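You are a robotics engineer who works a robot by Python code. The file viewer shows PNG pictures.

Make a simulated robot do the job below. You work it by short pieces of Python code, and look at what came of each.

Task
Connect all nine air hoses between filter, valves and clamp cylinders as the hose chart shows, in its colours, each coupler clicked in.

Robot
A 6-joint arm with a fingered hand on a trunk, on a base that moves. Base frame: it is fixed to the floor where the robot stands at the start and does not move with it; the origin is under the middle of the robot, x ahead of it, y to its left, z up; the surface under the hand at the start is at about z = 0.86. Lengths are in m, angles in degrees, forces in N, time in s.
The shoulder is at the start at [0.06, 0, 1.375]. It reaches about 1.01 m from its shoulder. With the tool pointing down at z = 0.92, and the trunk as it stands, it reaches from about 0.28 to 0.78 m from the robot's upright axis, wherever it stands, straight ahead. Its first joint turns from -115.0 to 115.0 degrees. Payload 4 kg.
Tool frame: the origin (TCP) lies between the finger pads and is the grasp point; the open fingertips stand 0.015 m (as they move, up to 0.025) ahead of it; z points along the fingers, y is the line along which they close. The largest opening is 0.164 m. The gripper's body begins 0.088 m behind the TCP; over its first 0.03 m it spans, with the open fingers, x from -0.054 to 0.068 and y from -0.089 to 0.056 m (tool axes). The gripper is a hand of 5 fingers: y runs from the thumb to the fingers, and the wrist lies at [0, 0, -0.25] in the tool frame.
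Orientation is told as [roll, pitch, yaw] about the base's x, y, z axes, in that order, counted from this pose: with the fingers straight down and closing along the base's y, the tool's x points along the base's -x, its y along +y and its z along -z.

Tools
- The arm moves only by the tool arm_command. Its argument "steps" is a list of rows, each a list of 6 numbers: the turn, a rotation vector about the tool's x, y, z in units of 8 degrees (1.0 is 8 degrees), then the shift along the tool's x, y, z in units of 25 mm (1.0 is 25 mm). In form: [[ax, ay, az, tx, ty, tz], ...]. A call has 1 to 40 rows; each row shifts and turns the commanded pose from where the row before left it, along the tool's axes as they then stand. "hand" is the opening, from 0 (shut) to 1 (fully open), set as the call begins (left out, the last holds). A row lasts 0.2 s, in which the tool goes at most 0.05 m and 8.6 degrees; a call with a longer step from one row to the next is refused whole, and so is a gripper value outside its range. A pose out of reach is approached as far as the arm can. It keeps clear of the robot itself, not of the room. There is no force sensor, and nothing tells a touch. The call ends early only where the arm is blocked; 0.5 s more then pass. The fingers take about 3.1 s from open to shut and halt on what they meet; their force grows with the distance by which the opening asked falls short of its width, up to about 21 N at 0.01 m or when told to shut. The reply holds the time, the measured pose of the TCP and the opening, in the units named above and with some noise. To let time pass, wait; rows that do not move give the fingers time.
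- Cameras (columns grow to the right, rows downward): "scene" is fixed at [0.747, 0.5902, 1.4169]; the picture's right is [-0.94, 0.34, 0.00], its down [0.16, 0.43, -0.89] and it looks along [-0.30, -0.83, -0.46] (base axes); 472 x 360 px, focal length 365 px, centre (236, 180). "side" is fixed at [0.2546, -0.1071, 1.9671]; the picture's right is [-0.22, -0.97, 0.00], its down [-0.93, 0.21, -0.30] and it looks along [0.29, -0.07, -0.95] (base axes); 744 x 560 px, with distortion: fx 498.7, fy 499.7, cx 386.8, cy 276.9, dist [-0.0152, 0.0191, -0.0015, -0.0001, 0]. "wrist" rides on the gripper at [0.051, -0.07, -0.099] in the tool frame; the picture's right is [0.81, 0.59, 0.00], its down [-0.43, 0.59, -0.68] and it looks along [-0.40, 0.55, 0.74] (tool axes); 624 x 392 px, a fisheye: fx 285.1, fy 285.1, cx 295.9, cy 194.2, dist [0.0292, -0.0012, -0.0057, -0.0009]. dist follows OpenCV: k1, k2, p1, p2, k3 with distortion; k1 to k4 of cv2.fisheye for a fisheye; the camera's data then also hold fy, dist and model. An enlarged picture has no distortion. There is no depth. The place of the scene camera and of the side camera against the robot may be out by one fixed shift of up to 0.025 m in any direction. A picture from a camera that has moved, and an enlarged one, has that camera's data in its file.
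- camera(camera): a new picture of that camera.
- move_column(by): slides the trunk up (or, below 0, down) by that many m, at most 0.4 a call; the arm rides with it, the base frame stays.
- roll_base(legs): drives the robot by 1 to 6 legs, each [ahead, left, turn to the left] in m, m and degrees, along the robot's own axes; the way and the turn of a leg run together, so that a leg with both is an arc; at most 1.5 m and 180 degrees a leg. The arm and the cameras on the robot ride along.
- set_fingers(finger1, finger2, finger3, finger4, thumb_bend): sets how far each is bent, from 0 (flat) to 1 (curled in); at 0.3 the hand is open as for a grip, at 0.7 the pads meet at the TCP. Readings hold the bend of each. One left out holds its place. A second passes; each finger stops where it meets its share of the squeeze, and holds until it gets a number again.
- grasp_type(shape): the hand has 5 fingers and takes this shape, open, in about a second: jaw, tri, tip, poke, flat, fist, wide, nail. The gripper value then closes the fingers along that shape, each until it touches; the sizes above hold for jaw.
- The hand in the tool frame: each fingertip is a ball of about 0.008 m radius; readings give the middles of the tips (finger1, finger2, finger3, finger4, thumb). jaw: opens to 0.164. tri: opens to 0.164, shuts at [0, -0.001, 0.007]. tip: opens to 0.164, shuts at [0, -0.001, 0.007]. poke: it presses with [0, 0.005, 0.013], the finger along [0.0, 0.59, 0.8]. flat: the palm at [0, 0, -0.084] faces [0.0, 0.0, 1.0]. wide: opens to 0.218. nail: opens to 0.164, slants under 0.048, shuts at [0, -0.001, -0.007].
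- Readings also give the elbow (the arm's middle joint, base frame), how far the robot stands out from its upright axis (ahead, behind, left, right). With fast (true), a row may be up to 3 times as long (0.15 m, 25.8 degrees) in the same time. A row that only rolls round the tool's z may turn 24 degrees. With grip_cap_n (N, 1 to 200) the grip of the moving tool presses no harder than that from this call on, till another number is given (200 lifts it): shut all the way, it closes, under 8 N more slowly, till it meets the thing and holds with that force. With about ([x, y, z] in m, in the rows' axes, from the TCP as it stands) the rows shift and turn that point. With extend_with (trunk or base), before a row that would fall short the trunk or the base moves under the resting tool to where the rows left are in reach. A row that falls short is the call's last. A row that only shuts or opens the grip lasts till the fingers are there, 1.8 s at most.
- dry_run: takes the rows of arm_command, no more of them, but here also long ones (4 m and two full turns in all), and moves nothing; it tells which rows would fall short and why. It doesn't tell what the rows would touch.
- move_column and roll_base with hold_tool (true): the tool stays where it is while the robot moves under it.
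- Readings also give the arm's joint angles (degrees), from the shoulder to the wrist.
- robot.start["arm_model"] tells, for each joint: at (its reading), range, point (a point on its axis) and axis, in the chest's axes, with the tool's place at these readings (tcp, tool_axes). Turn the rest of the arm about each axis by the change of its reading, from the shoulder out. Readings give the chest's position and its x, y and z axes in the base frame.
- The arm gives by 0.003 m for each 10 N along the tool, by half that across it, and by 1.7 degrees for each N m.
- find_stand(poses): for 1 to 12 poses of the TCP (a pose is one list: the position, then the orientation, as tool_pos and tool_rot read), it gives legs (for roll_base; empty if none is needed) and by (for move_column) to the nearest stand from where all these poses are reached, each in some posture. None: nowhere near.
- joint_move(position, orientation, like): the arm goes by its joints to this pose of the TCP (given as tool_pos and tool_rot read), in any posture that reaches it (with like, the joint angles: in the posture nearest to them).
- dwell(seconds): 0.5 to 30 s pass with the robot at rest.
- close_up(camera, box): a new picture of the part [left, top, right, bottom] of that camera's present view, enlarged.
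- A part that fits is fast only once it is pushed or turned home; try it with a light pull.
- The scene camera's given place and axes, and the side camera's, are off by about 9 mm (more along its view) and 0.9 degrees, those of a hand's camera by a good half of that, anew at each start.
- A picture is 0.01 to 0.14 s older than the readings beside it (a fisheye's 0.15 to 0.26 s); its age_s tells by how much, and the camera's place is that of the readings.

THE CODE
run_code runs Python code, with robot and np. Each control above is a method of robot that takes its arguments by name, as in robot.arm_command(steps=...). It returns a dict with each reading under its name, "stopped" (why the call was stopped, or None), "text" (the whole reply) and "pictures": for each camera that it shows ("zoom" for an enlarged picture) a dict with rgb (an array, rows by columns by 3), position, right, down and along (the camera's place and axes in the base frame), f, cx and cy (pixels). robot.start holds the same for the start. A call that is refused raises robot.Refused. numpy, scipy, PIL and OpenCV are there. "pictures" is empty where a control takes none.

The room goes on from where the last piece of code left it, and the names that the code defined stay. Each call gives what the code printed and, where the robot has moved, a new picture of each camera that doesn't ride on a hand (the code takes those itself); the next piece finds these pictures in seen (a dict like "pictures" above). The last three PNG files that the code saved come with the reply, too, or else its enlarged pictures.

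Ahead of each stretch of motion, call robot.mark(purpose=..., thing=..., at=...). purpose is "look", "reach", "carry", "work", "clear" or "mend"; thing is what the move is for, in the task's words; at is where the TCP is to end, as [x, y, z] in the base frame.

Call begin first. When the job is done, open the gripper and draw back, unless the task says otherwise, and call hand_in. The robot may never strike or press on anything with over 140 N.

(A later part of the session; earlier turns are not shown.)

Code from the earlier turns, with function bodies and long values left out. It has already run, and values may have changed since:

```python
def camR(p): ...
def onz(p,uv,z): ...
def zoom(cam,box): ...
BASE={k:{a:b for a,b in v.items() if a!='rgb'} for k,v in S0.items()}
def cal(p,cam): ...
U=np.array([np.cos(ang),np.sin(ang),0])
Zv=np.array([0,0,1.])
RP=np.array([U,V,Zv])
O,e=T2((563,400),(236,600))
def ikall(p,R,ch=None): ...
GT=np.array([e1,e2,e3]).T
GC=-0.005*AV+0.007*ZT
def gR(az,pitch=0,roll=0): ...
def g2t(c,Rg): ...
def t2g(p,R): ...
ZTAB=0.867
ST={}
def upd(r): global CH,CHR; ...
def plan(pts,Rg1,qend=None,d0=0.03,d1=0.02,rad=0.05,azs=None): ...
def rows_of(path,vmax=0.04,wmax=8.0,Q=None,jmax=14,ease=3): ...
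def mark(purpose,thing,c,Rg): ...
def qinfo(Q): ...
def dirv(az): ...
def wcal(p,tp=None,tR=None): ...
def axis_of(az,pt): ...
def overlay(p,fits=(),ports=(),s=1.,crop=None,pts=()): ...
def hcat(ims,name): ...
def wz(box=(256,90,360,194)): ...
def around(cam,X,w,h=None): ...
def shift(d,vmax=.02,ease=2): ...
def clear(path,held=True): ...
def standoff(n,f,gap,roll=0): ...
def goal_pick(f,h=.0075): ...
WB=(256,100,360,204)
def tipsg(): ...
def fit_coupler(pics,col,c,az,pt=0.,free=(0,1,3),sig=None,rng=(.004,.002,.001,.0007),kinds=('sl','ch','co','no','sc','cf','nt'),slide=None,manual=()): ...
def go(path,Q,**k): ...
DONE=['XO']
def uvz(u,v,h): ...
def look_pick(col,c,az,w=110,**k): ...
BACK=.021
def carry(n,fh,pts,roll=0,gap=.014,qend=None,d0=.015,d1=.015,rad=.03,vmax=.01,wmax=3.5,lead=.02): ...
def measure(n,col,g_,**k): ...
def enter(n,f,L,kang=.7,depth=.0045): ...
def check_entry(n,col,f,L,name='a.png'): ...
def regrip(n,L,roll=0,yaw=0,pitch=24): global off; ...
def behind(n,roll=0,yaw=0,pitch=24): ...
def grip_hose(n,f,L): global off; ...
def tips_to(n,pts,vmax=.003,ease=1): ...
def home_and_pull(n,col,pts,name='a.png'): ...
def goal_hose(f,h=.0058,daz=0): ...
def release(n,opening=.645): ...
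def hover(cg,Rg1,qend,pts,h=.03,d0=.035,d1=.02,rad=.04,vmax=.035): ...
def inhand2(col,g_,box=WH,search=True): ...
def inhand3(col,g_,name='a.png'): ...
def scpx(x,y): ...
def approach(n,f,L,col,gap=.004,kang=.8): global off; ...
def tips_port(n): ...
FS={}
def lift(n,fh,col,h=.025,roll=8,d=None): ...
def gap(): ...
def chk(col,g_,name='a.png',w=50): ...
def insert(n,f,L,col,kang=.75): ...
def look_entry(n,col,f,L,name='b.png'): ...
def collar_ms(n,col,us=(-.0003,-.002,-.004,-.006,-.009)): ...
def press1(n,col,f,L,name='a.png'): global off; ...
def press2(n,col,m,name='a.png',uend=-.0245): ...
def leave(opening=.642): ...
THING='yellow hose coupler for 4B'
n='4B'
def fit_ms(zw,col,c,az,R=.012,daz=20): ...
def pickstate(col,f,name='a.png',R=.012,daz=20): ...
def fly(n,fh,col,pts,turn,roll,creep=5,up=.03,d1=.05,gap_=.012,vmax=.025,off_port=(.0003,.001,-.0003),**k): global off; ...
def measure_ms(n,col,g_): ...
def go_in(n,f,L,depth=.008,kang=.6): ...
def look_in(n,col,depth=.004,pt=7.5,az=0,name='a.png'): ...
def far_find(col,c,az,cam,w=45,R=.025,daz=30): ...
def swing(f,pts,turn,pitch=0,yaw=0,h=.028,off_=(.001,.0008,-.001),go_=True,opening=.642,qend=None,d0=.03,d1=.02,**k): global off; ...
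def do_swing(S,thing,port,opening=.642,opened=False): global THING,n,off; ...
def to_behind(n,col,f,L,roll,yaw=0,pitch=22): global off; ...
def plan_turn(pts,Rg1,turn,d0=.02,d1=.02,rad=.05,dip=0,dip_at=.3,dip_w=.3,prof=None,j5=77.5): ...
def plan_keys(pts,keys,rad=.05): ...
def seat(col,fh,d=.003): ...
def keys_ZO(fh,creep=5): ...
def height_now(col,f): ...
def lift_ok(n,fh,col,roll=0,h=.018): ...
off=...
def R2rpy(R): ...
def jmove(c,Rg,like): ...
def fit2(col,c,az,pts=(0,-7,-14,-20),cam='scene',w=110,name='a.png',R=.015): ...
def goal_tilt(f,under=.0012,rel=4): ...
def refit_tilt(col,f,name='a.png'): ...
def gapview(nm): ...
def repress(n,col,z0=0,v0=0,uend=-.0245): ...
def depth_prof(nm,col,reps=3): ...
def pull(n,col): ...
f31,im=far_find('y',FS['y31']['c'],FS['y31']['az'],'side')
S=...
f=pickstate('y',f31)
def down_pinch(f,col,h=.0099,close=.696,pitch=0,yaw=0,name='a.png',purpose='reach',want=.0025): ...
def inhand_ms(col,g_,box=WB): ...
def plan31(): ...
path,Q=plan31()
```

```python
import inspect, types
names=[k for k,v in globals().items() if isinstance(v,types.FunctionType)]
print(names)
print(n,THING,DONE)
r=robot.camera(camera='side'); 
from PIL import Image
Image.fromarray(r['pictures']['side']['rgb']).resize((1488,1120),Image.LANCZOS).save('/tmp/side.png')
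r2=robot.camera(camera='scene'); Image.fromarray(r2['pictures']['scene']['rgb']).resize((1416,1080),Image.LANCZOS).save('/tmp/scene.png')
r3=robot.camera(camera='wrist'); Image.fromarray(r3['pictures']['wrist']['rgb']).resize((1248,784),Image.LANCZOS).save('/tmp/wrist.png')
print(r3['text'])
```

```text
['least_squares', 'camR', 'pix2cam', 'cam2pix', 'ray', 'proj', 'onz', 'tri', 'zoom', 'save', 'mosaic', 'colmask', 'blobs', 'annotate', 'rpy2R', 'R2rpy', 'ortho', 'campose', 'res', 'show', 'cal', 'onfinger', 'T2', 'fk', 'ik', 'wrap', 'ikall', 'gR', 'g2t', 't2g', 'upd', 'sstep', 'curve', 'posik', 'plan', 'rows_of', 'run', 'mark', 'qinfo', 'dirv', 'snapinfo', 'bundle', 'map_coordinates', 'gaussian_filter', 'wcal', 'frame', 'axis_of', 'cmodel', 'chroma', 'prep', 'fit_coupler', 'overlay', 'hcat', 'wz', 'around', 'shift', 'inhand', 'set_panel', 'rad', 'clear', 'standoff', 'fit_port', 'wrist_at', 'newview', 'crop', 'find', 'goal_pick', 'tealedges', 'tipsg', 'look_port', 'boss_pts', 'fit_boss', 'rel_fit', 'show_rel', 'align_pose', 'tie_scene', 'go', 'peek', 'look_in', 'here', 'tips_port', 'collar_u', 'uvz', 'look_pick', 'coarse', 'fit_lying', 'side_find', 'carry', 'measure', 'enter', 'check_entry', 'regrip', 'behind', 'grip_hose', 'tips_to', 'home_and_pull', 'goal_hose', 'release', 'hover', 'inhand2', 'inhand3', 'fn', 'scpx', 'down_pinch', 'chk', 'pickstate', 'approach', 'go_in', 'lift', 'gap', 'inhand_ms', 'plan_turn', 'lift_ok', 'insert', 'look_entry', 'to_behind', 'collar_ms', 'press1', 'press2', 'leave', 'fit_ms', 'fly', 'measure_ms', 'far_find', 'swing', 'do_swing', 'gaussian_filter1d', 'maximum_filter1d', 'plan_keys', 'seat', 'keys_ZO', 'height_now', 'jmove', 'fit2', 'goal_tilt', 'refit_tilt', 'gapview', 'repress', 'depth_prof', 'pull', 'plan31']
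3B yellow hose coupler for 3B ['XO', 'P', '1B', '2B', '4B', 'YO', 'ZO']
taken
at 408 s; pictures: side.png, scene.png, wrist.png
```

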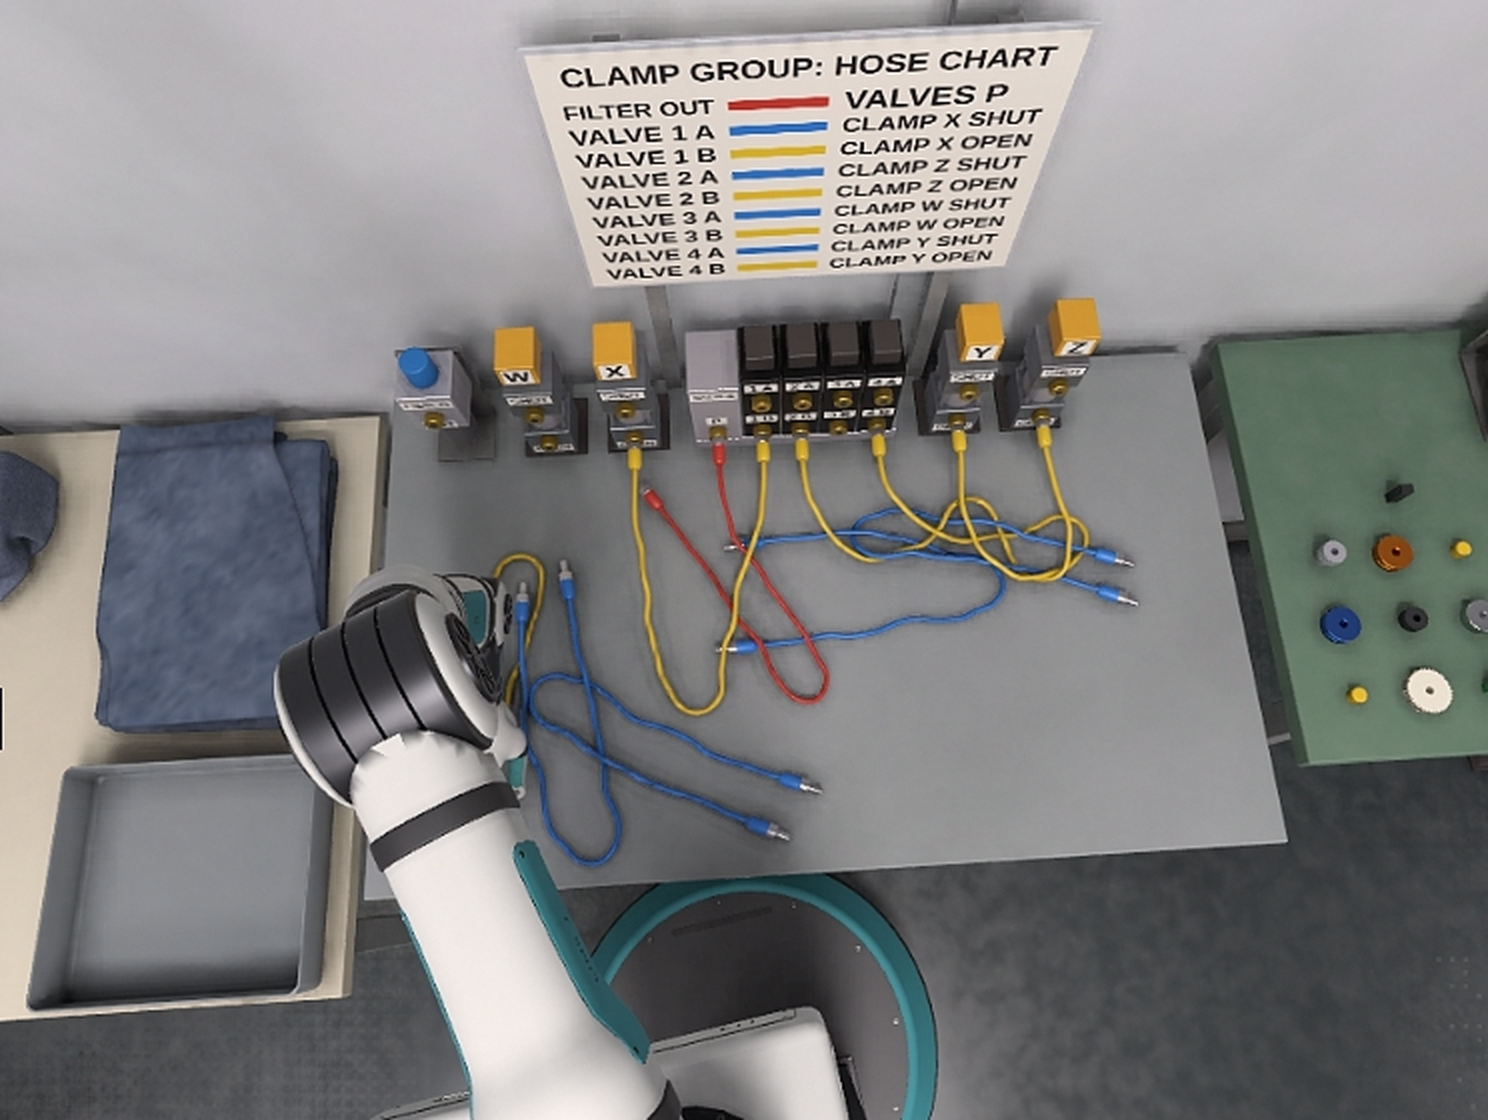

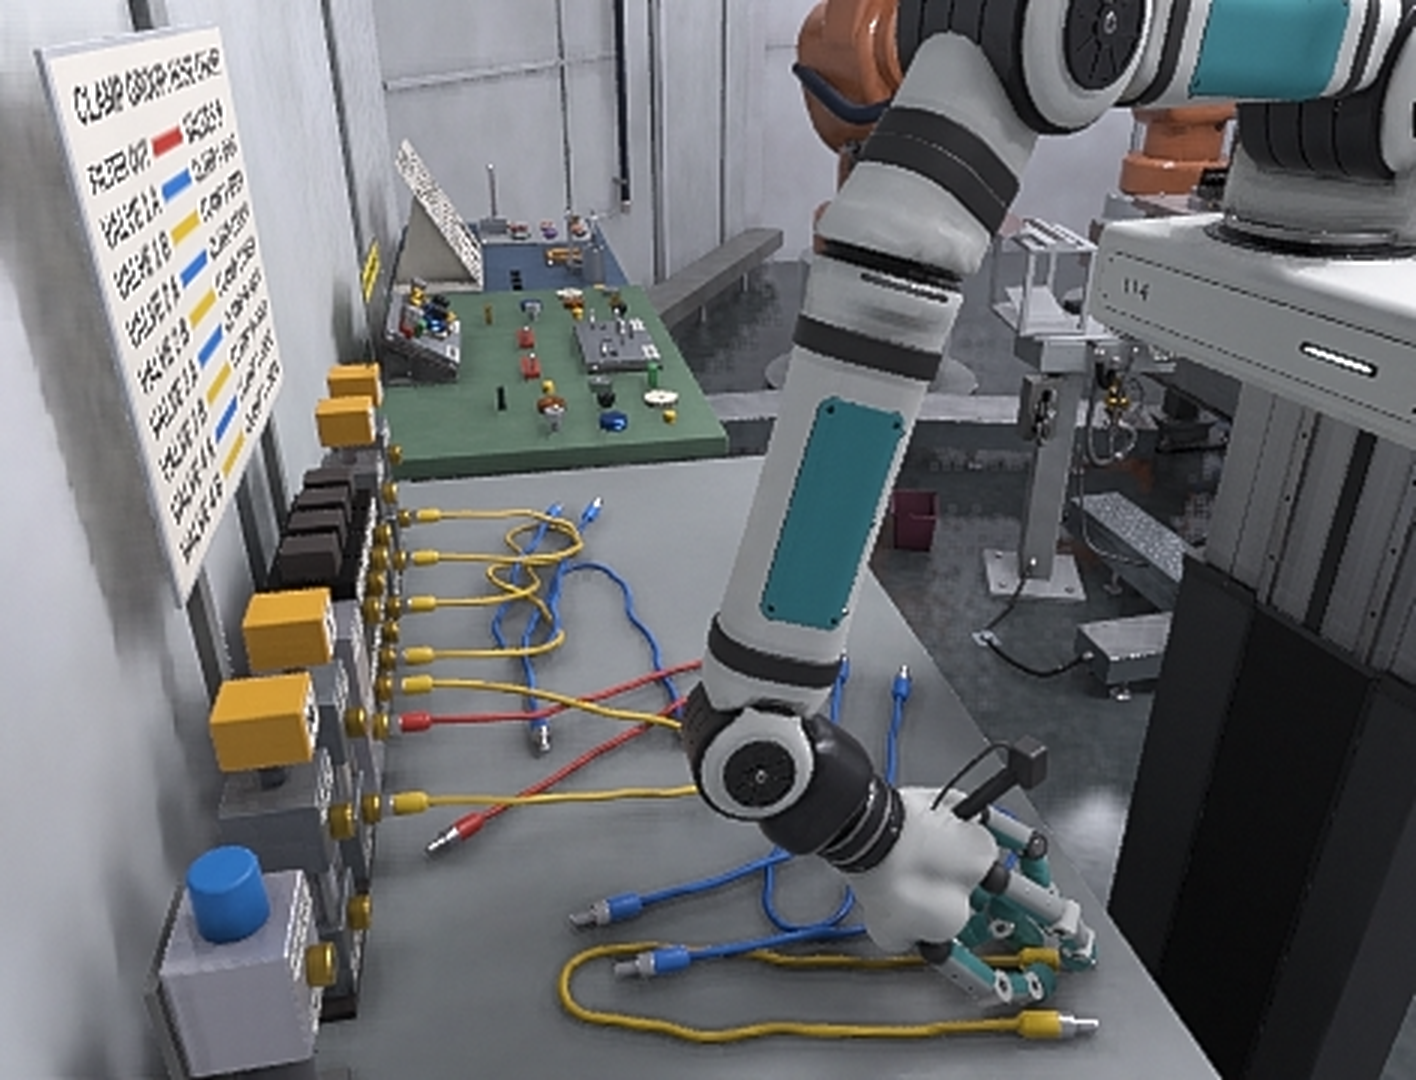

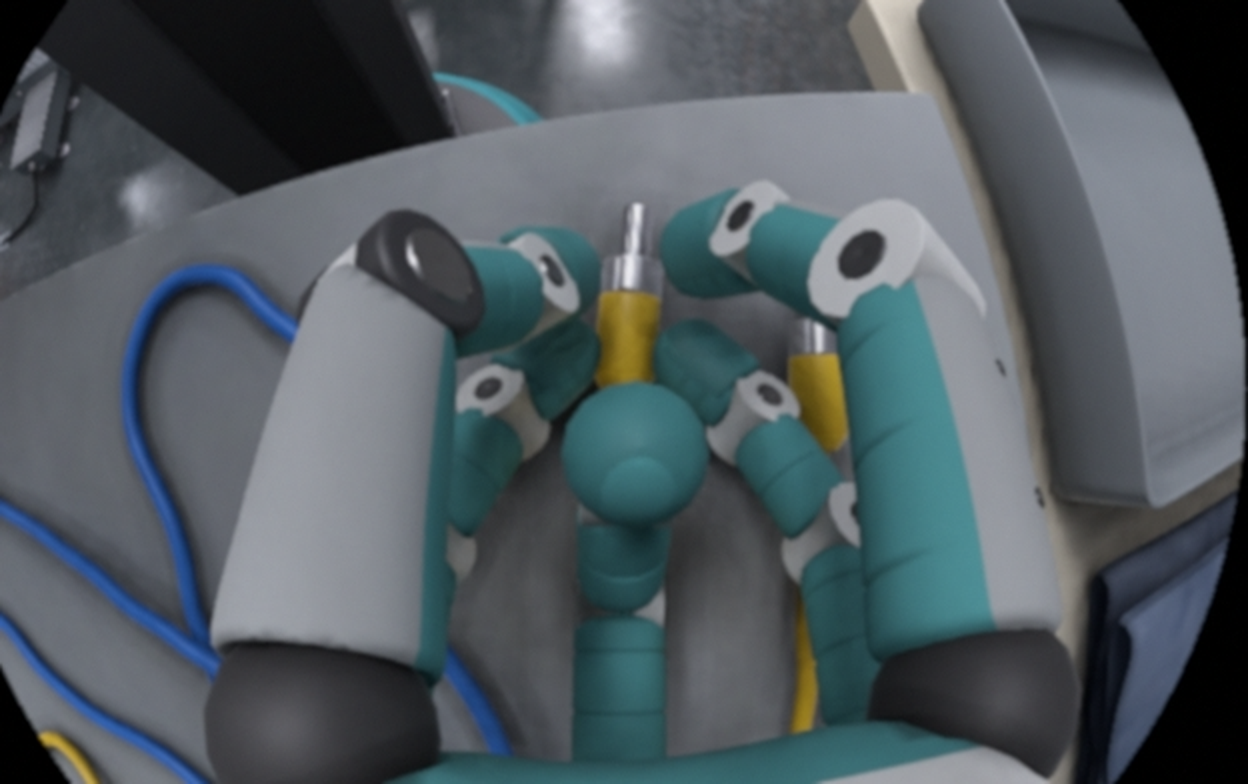

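```python
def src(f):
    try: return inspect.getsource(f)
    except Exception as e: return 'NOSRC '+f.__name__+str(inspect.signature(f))
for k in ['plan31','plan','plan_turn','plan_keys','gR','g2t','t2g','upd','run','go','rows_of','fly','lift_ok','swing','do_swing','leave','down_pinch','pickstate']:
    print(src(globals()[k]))
```

```text
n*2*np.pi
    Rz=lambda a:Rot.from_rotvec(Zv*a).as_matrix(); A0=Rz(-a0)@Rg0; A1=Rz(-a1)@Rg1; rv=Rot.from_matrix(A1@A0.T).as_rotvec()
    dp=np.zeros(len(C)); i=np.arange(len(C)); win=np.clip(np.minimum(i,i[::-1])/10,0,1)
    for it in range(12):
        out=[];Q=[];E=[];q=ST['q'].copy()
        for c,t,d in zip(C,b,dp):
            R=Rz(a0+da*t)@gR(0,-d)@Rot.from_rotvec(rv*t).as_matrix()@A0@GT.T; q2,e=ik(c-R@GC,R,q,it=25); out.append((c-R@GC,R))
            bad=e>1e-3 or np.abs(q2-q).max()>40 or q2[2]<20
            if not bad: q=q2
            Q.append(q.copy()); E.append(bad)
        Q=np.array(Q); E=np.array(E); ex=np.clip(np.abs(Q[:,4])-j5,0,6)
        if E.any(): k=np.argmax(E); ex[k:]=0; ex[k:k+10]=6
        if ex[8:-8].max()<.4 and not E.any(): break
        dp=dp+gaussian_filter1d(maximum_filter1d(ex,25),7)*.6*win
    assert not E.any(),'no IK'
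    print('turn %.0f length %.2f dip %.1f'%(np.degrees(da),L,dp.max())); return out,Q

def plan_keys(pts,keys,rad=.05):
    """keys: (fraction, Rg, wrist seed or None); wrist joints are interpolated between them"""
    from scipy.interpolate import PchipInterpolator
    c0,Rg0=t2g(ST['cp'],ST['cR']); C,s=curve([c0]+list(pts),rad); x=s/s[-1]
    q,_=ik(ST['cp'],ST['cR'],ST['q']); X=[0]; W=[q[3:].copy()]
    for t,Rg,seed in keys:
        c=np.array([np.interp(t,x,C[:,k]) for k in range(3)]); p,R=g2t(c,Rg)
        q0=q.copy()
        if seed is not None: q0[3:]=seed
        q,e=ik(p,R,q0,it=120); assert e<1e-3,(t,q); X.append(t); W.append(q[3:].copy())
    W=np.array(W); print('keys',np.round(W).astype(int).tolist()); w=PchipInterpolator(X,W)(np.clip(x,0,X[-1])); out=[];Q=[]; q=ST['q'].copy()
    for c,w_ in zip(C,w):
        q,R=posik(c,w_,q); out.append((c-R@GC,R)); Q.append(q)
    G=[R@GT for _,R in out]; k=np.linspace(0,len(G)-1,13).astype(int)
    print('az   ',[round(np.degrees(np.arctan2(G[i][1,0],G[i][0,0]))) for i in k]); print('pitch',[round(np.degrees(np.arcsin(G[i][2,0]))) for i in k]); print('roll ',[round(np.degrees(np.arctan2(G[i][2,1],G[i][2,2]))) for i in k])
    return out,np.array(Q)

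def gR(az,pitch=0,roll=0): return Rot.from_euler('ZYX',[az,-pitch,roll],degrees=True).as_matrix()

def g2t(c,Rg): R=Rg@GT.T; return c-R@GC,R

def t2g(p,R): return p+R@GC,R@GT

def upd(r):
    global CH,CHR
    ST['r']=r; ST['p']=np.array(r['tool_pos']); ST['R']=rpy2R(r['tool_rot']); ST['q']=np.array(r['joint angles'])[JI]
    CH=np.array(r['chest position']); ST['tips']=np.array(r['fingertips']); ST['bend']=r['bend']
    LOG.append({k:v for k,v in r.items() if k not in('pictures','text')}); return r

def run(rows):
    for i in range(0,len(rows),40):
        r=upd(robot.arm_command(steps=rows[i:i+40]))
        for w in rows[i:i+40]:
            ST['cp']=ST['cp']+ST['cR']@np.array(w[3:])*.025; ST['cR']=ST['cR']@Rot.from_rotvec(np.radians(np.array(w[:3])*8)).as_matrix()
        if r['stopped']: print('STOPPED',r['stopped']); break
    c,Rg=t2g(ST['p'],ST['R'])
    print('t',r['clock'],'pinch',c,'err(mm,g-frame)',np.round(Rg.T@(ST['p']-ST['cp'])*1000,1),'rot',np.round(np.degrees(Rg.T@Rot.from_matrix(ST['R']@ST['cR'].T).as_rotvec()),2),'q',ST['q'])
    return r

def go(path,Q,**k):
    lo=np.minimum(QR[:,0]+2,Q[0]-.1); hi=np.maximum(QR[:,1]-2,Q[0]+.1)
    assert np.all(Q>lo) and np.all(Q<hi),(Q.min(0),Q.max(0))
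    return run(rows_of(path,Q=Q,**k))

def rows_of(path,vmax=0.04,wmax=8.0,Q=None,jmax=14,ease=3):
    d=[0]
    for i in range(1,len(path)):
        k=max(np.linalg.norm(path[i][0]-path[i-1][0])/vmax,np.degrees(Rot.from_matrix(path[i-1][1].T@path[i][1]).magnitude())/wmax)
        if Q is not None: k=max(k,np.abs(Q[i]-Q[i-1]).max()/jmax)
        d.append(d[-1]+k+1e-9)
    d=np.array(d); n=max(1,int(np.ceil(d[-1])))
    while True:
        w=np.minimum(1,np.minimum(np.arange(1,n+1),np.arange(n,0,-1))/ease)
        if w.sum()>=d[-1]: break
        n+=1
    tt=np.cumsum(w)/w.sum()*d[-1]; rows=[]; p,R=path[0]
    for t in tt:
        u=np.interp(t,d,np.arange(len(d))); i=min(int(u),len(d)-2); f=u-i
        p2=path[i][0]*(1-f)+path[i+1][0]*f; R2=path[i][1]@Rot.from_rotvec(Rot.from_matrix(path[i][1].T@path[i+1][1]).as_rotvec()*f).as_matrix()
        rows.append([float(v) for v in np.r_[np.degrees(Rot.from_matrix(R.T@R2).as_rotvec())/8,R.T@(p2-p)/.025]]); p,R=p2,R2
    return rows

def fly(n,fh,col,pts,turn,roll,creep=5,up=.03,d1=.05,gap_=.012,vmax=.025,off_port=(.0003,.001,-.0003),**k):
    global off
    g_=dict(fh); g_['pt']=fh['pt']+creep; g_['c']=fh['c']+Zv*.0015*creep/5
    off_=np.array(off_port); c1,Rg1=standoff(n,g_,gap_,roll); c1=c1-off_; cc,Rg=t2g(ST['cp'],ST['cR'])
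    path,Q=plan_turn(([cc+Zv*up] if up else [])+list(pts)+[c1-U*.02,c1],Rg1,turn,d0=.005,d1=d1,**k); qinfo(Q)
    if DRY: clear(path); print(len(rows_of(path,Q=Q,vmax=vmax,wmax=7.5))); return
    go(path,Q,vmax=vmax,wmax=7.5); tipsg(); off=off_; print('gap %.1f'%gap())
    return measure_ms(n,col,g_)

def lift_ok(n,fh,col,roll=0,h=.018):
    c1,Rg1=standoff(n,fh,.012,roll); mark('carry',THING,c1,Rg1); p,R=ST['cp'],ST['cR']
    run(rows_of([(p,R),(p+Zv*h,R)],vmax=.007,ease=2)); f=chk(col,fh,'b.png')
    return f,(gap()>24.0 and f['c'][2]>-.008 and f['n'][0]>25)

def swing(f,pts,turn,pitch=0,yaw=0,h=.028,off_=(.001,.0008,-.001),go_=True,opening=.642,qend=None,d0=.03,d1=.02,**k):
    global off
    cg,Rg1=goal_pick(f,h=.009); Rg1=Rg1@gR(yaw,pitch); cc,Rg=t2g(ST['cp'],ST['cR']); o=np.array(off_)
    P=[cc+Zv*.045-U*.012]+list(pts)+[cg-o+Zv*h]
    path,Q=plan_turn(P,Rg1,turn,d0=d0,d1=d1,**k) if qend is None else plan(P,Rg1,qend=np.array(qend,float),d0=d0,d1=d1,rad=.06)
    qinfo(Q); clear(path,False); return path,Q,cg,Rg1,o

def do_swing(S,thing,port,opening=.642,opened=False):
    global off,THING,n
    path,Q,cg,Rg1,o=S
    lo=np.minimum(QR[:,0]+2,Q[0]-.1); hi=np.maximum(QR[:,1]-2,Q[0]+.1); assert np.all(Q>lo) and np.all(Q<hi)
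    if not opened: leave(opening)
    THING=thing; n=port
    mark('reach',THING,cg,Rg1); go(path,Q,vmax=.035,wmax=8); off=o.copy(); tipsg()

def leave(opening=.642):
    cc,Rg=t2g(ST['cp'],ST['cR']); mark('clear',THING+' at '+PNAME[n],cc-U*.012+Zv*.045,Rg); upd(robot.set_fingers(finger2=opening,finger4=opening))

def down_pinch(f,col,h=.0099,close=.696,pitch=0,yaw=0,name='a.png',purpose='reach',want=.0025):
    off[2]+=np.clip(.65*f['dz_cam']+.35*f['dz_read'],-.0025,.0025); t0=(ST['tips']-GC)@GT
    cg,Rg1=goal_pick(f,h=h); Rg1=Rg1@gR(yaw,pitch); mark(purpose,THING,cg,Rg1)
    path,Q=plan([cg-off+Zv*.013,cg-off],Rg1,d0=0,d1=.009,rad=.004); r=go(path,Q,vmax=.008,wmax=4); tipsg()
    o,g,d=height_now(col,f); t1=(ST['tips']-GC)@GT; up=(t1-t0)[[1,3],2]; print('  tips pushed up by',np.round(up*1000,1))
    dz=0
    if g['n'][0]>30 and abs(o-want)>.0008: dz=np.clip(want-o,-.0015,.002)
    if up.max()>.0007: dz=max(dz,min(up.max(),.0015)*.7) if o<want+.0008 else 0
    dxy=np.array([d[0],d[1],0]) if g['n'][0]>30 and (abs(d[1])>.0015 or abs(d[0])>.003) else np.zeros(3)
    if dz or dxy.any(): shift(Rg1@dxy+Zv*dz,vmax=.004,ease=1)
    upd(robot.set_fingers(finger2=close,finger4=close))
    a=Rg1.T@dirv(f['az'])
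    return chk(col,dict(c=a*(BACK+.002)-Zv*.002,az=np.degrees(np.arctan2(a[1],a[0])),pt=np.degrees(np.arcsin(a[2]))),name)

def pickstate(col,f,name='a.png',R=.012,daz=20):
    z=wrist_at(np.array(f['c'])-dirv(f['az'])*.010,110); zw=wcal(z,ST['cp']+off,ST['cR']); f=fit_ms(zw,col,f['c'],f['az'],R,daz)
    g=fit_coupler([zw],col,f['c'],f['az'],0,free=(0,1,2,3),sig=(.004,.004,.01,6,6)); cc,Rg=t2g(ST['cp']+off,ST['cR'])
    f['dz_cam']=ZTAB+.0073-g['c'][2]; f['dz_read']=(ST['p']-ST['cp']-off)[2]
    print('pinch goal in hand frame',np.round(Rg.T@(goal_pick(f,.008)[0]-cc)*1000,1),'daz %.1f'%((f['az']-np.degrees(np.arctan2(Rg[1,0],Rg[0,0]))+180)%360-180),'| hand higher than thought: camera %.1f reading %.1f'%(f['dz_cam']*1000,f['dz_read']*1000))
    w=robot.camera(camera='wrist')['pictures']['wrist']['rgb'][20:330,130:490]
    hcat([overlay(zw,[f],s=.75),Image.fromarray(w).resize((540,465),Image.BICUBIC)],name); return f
at 408 s; pictures: none, as the robot has not moved
```

```python
for nm in ['3B','WO','XS','WS','F','1A','3A','2A','4A','YS','ZS']:
    for roll in (-30,-20,-10,0,10):
        c1,Rg1=standoff(nm,dict(c=np.array([.023,0,-.002]),az=0,pt=3),.012,roll)
        p,R=g2t(c1,Rg1); print(nm,roll,[(k.astype(int).tolist(),o) for k,o in ikall(p,R)])
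path,Q=plan31(); qinfo(Q); print(np.round(Q[::12]).astype(int))
```

```text
3B -30 [([19, 70, 97, -158, 40, -81], True), ([19, 70, 97, 22, -40, 99], True)]
3B -20 [([22, 68, 97, -172, 34, -66], False), ([22, 68, 97, 8, -34, 114], True)]
3B -10 [([26, 67, 97, 170, 30, -46], False), ([26, 67, 97, -10, -30, 134], True)]
3B 0 [([30, 68, 95, 150, 29, -24], True), ([30, 68, 95, -30, -29, 156], True)]
3B 10 [([33, 69, 92, 130, 31, -2], True), ([33, 69, 92, -50, -31, 178], False)]
WO -30 [([-20, 74, 84, 75, -43, 77], True), ([-20, 74, 84, -105, 43, -103], True)]
WO -20 [([-17, 71, 89, -116, 36, -88], True), ([-17, 71, 89, 64, -36, 92], True)]
WO -10 [([-14, 69, 92, -131, 31, -70], True), ([-14, 69, 92, 49, -31, 110], True)]
WO 0 [([-10, 67, 95, -151, 29, -48], True), ([-10, 67, 95, 29, -29, 132], True)]
WO 10 [([-7, 67, 97, -171, 30, -25], False), ([-7, 67, 97, 9, -30, 155], True)]
XS -30 [([-10, 60, 100, -119, 40, -97], True), ([-10, 60, 100, 61, -40, 83], True)]
XS -20 [([-6, 57, 103, -130, 34, -83], True), ([-6, 57, 103, 50, -34, 97], True)]
XS -10 [([-3, 56, 105, -146, 29, -64], True), ([-3, 56, 105, 34, -29, 116], True)]
XS 0 [([1, 55, 107, -167, 27, -42], False), ([1, 55, 107, 13, -27, 138], True)]
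XS 10 [([5, 55, 107, 172, 28, -18], False), ([5, 55, 107, -8, -28, 162], True)]
WS -30 [([-20, 63, 92, 78, -42, 73], True), ([-20, 63, 92, -102, 42, -107], True)]
WS -20 [([-17, 60, 96, -112, 35, -94], True), ([-17, 60, 96, 68, -35, 86], True)]
WS -10 [([-14, 58, 99, -126, 29, -76], True), ([-14, 58, 99, 54, -29, 104], True)]
WS 0 [([-10, 56, 102, -147, 26, -52], True), ([-10, 56, 102, 33, -26, 128], True)]
WS 10 [([-6, 56, 104, -170, 26, -27], False), ([-6, 56, 104, 10, -26, 153], True)]
F -30 [([-29, 69, 77, 95, -46, 60], True), ([-29, 69, 77, -85, 46, -120], True)]
F -20 [([-27, 65, 83, 88, -38, 72], True), ([-27, 65, 83, -92, 38, -108], True)]
F -10 [([-24, 62, 88, -103, 30, -92], True), ([-24, 62, 88, 77, -30, 88], True)]
F 0 [([-21, 60, 92, -121, 25, -70], True), ([-21, 60, 92, 59, -25, 110], True)]
F 10 [([-18, 59, 96, -146, 23, -41], True), ([-18, 59, 96, 34, -23, 139], True)]
1A -30 [([8, 58, 106, -143, 38, -87], True), ([8, 58, 106, 37, -38, 93], True)]
1A -20 [([12, 56, 107, -156, 32, -72], True), ([12, 56, 107, 24, -32, 108], True)]
1A -10 [([15, 55, 107, -174, 28, -53], False), ([15, 55, 107, 6, -28, 127], True)]
1A 0 [([19, 55, 106, 164, 27, -29], False), ([19, 55, 106, -16, -27, 151], True)]
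1A 10 [([23, 56, 105, 144, 29, -6], True), ([23, 56, 105, -36, -29, 174], False)]
3A -30 [([19, 59, 104, -157, 36, -84], True), ([19, 59, 104, 23, -36, 96], True)]
3A -20 [([22, 57, 105, -171, 30, -67], False), ([22, 57, 105, 9, -30, 113], True)]
3A -10 [([26, 56, 104, 169, 26, -45], False), ([26, 56, 104, -11, -26, 135], True)]
3A 0 [([30, 57, 102, 146, 26, -19], True), ([30, 57, 102, -34, -26, 161], True)]
3A 10 [([33, 58, 99, 125, 29, 4], True), ([33, 58, 99, -55, -29, -176], False)]
2A -30 [([13, 58, 105, -150, 38, -85], True), ([13, 58, 105, 30, -38, 95], True)]
2A -20 [([17, 56, 106, -164, 31, -70], True), ([17, 56, 106, 16, -31, 110], True)]
2A -10 [([21, 55, 106, 178, 27, -49], False), ([21, 55, 106, -2, -27, 131], True)]
2A 0 [([25, 56, 105, 155, 26, -24], True), ([25, 56, 105, -25, -26, 156], True)]
2A 10 [([28, 57, 102, 135, 29, -1], True), ([28, 57, 102, -45, -29, 179], False)]
4A -30 [([24, 59, 103, -163, 35, -82], True), ([24, 59, 103, 17, -35, 98], True)]
4A -20 [([27, 58, 102, -179, 28, -64], False), ([27, 58, 102, 1, -28, 116], True)]
4A -10 [([31, 57, 101, 160, 25, -40], True), ([31, 57, 101, -20, -25, 140], True)]
4A 0 [([34, 58, 98, 136, 25, -13], True), ([34, 58, 98, -44, -25, 167], True)]
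4A 10 [([37, 59, 95, 116, 29, 11], True), ([37, 59, 95, -64, -29, -169], True)]
YS -30 [([34, 61, 96, -177, 30, -77], False), ([34, 61, 96, 3, -30, 103], True)]
YS -20 [([37, 61, 95, 164, 24, -54], True), ([37, 61, 95, -16, -24, 126], True)]
YS -10 [([40, 61, 92, 137, 22, -24], True), ([40, 61, 92, -43, -22, 156], True)]
YS 0 [([43, 62, 88, 112, 25, 5], True), ([43, 62, 88, -68, -25, -175], False)]
YS 10 [([46, 64, 84, 96, 31, 26], True), ([46, 64, 84, -84, -31, -154], True)]
ZS -30 [([44, 66, 85, 165, 24, -66], False), ([44, 66, 85, -15, -24, 114], True)]
ZS -20 [([46, 65, 82, 138, 20, -35], True), ([46, 65, 82, -42, -20, 145], True)]
ZS -10 [([48, 66, 78, 108, 21, 0], True), ([48, 66, 78, -72, -21, 180], False)]
ZS 0 [([51, 69, 73, 87, 28, 26], True), ([51, 69, 73, -93, -28, -154], True)]
ZS 10 [([53, 72, 66, 76, 36, 43], True), ([53, 72, 66, -104, -36, -137], True)]
turn 134 length 0.56 dip 0.0
q min [ -35.   64.   86. -149.   43.  -39.] max [ 29.  76. 133.  29.  64. -11.] end [  29.   71.  125. -149.   61.  -25.] ok True
[[ -15   76   86   29   63  -24]
 [ -20   72   91   21   64  -28]
 [ -25   70   95    7   63  -33]
 [ -31   68  101   -8   60  -38]
 [ -34   66  109  -22   53  -39]
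 [ -35   64  117  -38   47  -35]
 [ -34   64  124  -60   43  -26]
 [ -29   65  129  -79   44  -18]
 [ -21   65  131  -93   47  -14]
 [ -12   66  132 -106   51  -12]
 [  -2   67  133 -118   55  -12]
 [   9   68  132 -130   59  -15]
 [  19   69  130 -140   62  -20]
 [  28   70  126 -148   62  -24]]
at 408 s; pictures: none, as the robot has not moved
```

```python
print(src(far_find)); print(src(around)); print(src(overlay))
f30,im=far_find('y',uvz(-.416,.232,.0073),159,'scene')
sd=cal(robot.camera(camera='side')['pictures']['side'],'side') if False else None
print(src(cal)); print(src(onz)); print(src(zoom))
hcat([im,overlay(around('side',uvz(-.25,.1,0),130),s=1.0)],'a.png')
```

```text
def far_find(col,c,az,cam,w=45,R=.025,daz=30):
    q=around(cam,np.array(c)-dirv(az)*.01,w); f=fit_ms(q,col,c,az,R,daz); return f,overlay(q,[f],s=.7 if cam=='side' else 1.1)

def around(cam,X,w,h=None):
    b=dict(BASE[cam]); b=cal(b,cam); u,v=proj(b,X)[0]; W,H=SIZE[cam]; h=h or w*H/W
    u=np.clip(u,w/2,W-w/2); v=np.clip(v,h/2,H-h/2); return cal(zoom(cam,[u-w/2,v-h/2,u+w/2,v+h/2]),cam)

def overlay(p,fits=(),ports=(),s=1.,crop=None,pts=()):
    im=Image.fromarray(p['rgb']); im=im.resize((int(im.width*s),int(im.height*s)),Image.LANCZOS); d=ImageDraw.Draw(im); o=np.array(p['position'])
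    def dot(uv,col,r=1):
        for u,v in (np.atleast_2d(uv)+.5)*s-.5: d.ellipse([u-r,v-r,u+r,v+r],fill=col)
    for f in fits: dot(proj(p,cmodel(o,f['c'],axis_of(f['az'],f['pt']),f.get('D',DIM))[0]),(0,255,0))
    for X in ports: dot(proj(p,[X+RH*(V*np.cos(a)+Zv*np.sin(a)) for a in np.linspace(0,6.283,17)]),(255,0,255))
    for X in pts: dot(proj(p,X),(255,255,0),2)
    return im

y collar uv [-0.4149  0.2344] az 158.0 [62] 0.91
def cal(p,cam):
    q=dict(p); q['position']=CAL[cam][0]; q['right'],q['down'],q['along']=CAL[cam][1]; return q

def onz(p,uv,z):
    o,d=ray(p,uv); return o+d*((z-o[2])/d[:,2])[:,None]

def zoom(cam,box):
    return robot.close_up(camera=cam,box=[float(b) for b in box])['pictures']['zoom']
at 408 s; pictures: a.png
```

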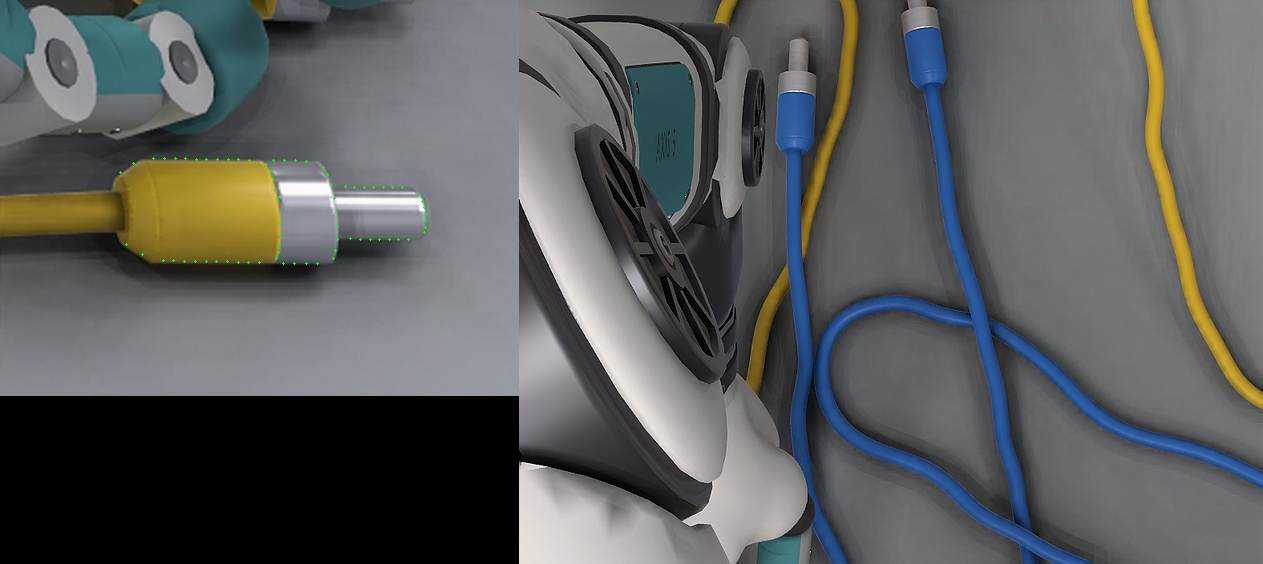

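```python
cg,Rg1=goal_pick(f30,.009); print(ikall(*g2t(cg,Rg1)))
qe=[k for k,o in ikall(*g2t(cg+Zv*.03,Rg1)) if k[4]<0][0]
S=swing(f30,[uvz(-.40,.205,.075)],0,qend=qe,d0=.03,d1=.012)
print(np.round(S[1][::4]).astype(int)); print(len(rows_of(S[0],Q=S[1],vmax=.035)))
b=cal(dict(BASE['side']),'side')
for px in [(167,380),(160,425),(162,490),(192,210),(180,495),(183,450),(642,421),(595,178)]:
    print(px,[np.round((RP@(onz(b,[px],z)[0]-O))[:2],3) for z in (ZTAB,ZTAB+.06)])
```

```text
[(array([-18.,  79.,  77.,  31.,  67., -20.]), True), (array([ -18.,   79.,   77., -149.,  -67.,  160.]), True)]
q min [ -40.   47.   82. -149.  -68.  -25.] max [-11.  76. 128.  29.  63. 160.] end [ -18.   74.   82. -149.  -68.  160.] ok True
max u (mm) [-181. -184. -186. -204. -301. -370. -359. -297. -210. -163. -162.] worst -162
min h (mm) [-1.  9. 21. 31. 38. 48. 54. 47. 42. 38. 28.] worst -1
nose pitch [0, 0, 0, -6, -29, -49, -48, -23, -4, 0, 0]
[[ -15   76   86   29   63  -24]
 [ -15   76   86   29   63  -24]
 [ -15   75   87   29   63  -25]
 [ -15   75   87   29   63  -25]
 [ -15   74   88   29   63  -25]
 [ -15   74   88   29   63  -25]
 [ -15   73   89   29   63  -25]
 [ -15   73   89   29   63  -24]
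 [ -15   72   90   29   63  -24]
 [ -15   72   90   29   63  -24]
 [ -16   72   90   29   63  -24]
 [ -18   70   92   26   61  -21]
 [ -21   67   94   22   58  -17]
 [ -24   65   96   16   54  -11]
 [ -28   62   99   11   50   -5]
 [ -31   60  102    4   45    1]
 [ -35   58  106   -3   40    9]
 [ -37   55  109  -10   35   16]
 [ -39   53  113  -18   29   24]
 [ -40   52  117  -26   23   33]
 [ -40   50  121  -34   17   41]
 [ -38   49  124  -43   10   50]
 [ -36   48  126  -52    4   59]
 [ -32   47  128  -60   -2   68]
 [ -28   48  128  -69   -9   77]
 [ -24   49  127  -78  -15   86]
 [ -20   50  126  -86  -21   95]
 [ -17   52  123  -95  -28  104]
 [ -14   55  119 -103  -33  112]
 [ -12   58  115 -111  -39  120]
 [ -11   60  110 -118  -45  128]
 [ -11   63  105 -125  -50  135]
 [ -12   66  100 -131  -54  142]
 [ -13   68   95 -137  -59  148]
 [ -15   70   90 -142  -62  153]
 [ -17   72   86 -147  -66  158]
 [ -18   73   84 -149  -67  160]
 [ -18   73   83 -149  -67  160]
 [ -18   74   83 -149  -67  160]
 [ -18   74   82 -149  -68  160]]
24
(167, 380) [array([-0.34 ,  0.345]), array([-0.348,  0.319])]
(160, 425) [array([-0.435,  0.353]), array([-0.438,  0.326])]
(162, 490) [array([-0.565,  0.338]), array([-0.561,  0.313])]
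(192, 210) [array([0.072, 0.314]), array([0.042, 0.29 ])]
(180, 495) [array([-0.577,  0.3  ]), array([-0.572,  0.277])]
(183, 450) [array([-0.489,  0.3  ]), array([-0.489,  0.277])]
(642, 421) [array([-0.488, -0.687]), array([-0.488, -0.658])]
(595, 178) [array([ 0.101, -0.695]), array([ 0.069, -0.665])]
at 408 s; pictures: none, as the robot has not moved
```

```python
cc,Rg=t2g(ST['cp'],ST['cR']); mark('clear','yellow hose coupler',cc-U*.012+Zv*.045,Rg); upd(robot.set_fingers(finger2=.644,finger4=.644))
do_swing(S,'yellow hose coupler for 3B','3B',opened=True)
f=pickstate('y',f30)
```

```text
t 414.9 pinch [0.4109 0.2444 0.9004] err(mm,g-frame) [-0.7  1.1  1.4] rot [ 0.19 -0.17  0.08] q [ -18.3   74.5   81.2 -148.8  -67.9  160.6]
  f2 [ -0.1 -19.5  -0.7] f4 [-1.3 19.4 -1.1] [0.6, 0.64, 1.0, 0.64, 0.64]
y collar uv [-0.4123  0.2372] az 158.8 [52] 0.95
pinch goal in hand frame [ -1.9  -3.7 -29. ] daz 0.8 | hand higher than thought: camera 5.4 reading 2.4
at 415 s; pictures: scene, side, a.png
```

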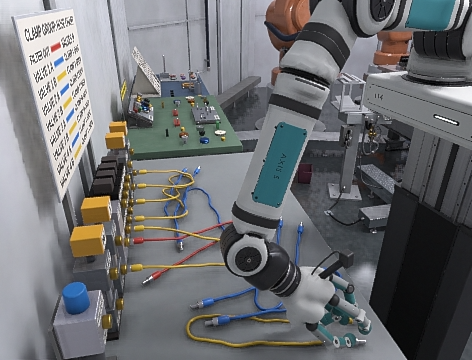

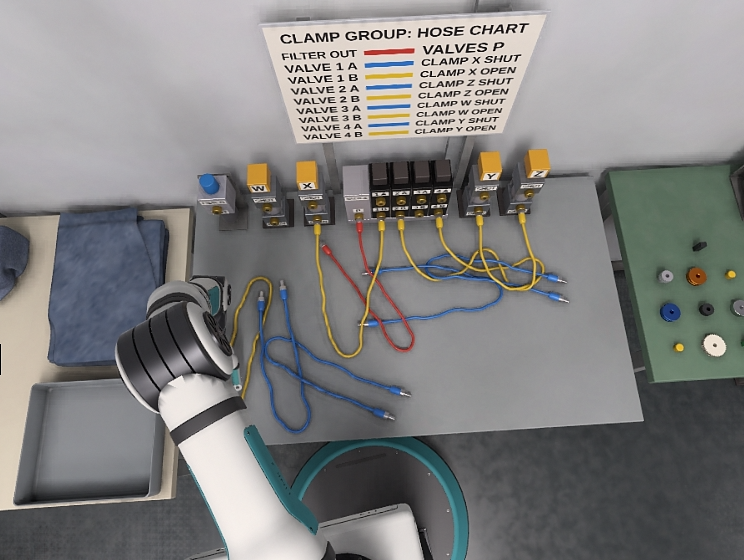

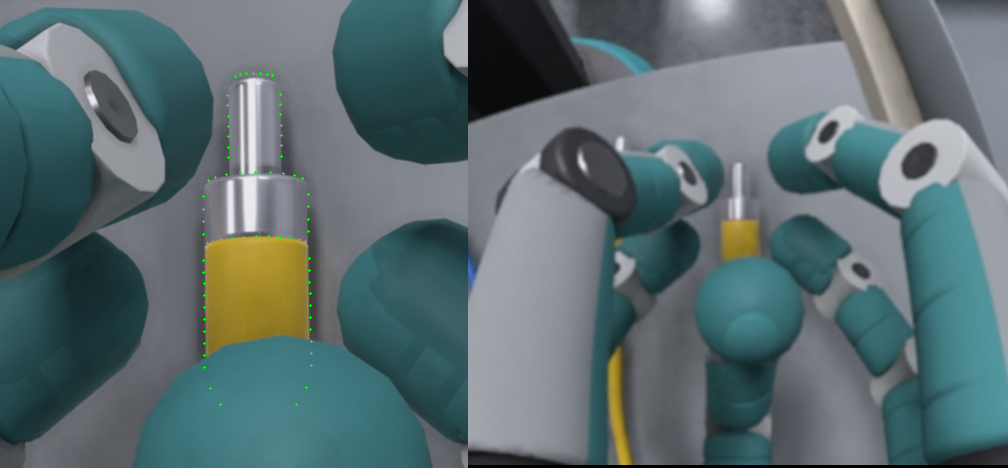

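```python
fh=down_pinch(f,'y'); print(gap())
```

```text
t 416.5 pinch [0.4153 0.2482 0.8701] err(mm,g-frame) [-1.4 -0.3  0.7] rot [ 0.23 -0.25 -0.23] q [ -18.6   79.6   75.8 -149.   -68.4  160.8]
  f2 [ -0.1 -19.5  -0.7] f4 [-1.3 19.4 -1.1] [0.6, 0.64, 1.0, 0.64, 0.64]
  pinch over axis 3.0 [3.1 3. ] [39] goal in hand [2. 3.] open tips z [-0.7 -1.1]
  tips pushed up by [0. 0.]
t 417.0 pinch [0.4129 0.2455 0.8699] err(mm,g-frame) [-2.2  0.   0.5] rot [ 0.14 -0.29 -0.23] q [ -18.5   79.2   76.8 -148.9  -67.9  160.4]
in hand: collar [22.4 -2.7 -2.5] yaw -2.6 pitch -0.2 [47] 1.0 | tips 21.1 behind collar, 2.5 above axis, gap 27.9
  f2 [  0.2 -17.2  -0.3] f4 [ 2.1 10.7  0.6] [0.6, 0.65, 1.0, 0.68, 0.64]
27.91075061692179
at 418 s; pictures: scene, side, a.png
```

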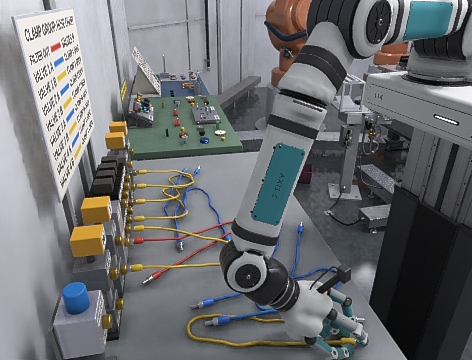

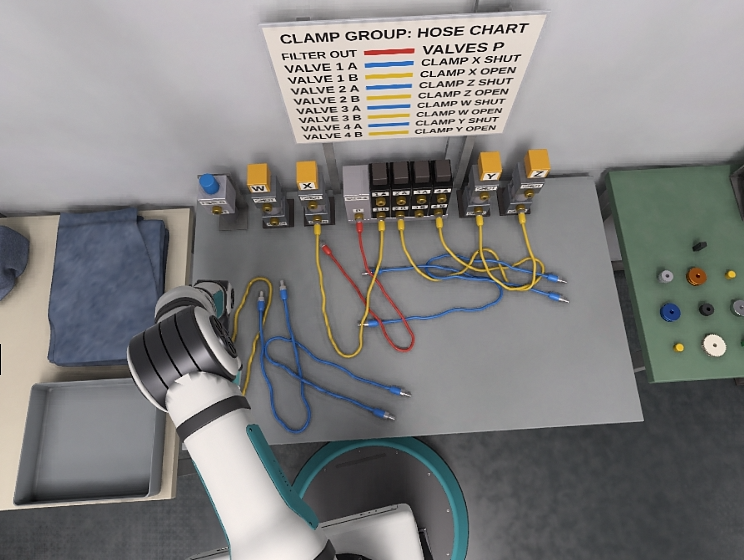

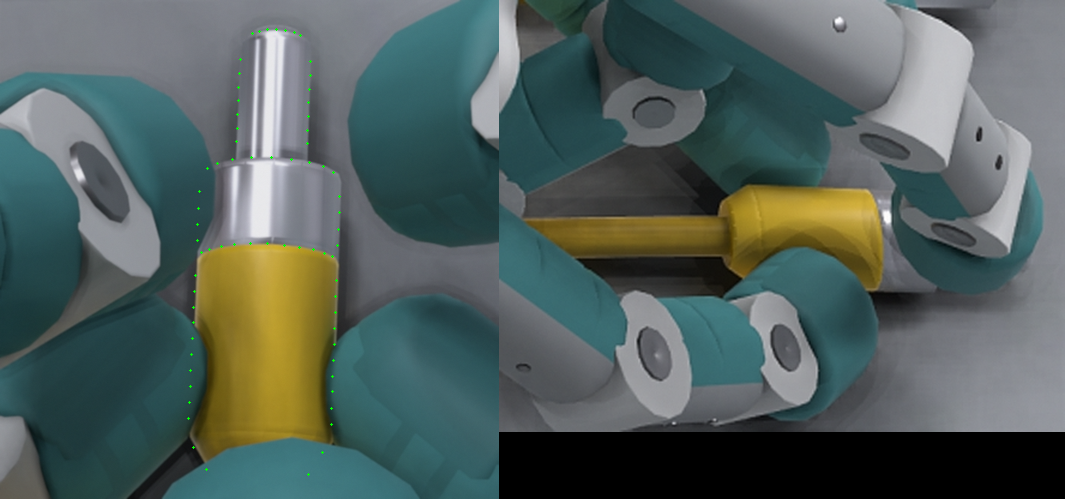

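```python
fh,ok=lift_ok(n,fh,'y',0); print(ok,gap())
```

```text
t 419.6 pinch [0.4118 0.2454 0.8877] err(mm,g-frame) [-1.2  0.5  0.3] rot [ 0.19 -0.17 -0.18] q [ -18.5   76.6   79.1 -149.   -68.2  160.6]
in hand: collar [24.3  1.9 -2.6] yaw 1.1 pitch -0.3 [9] 0.86 | tips 24.5 behind collar, 3.9 above axis, gap 20.9
  f2 [ -0.1 -11.7   0.9] f4 [-0.2  9.2  2.1] [0.6, 0.68, 1.0, 0.69, 0.64]
False 20.880852473019388
at 420 s; pictures: scene, side, b.png
```

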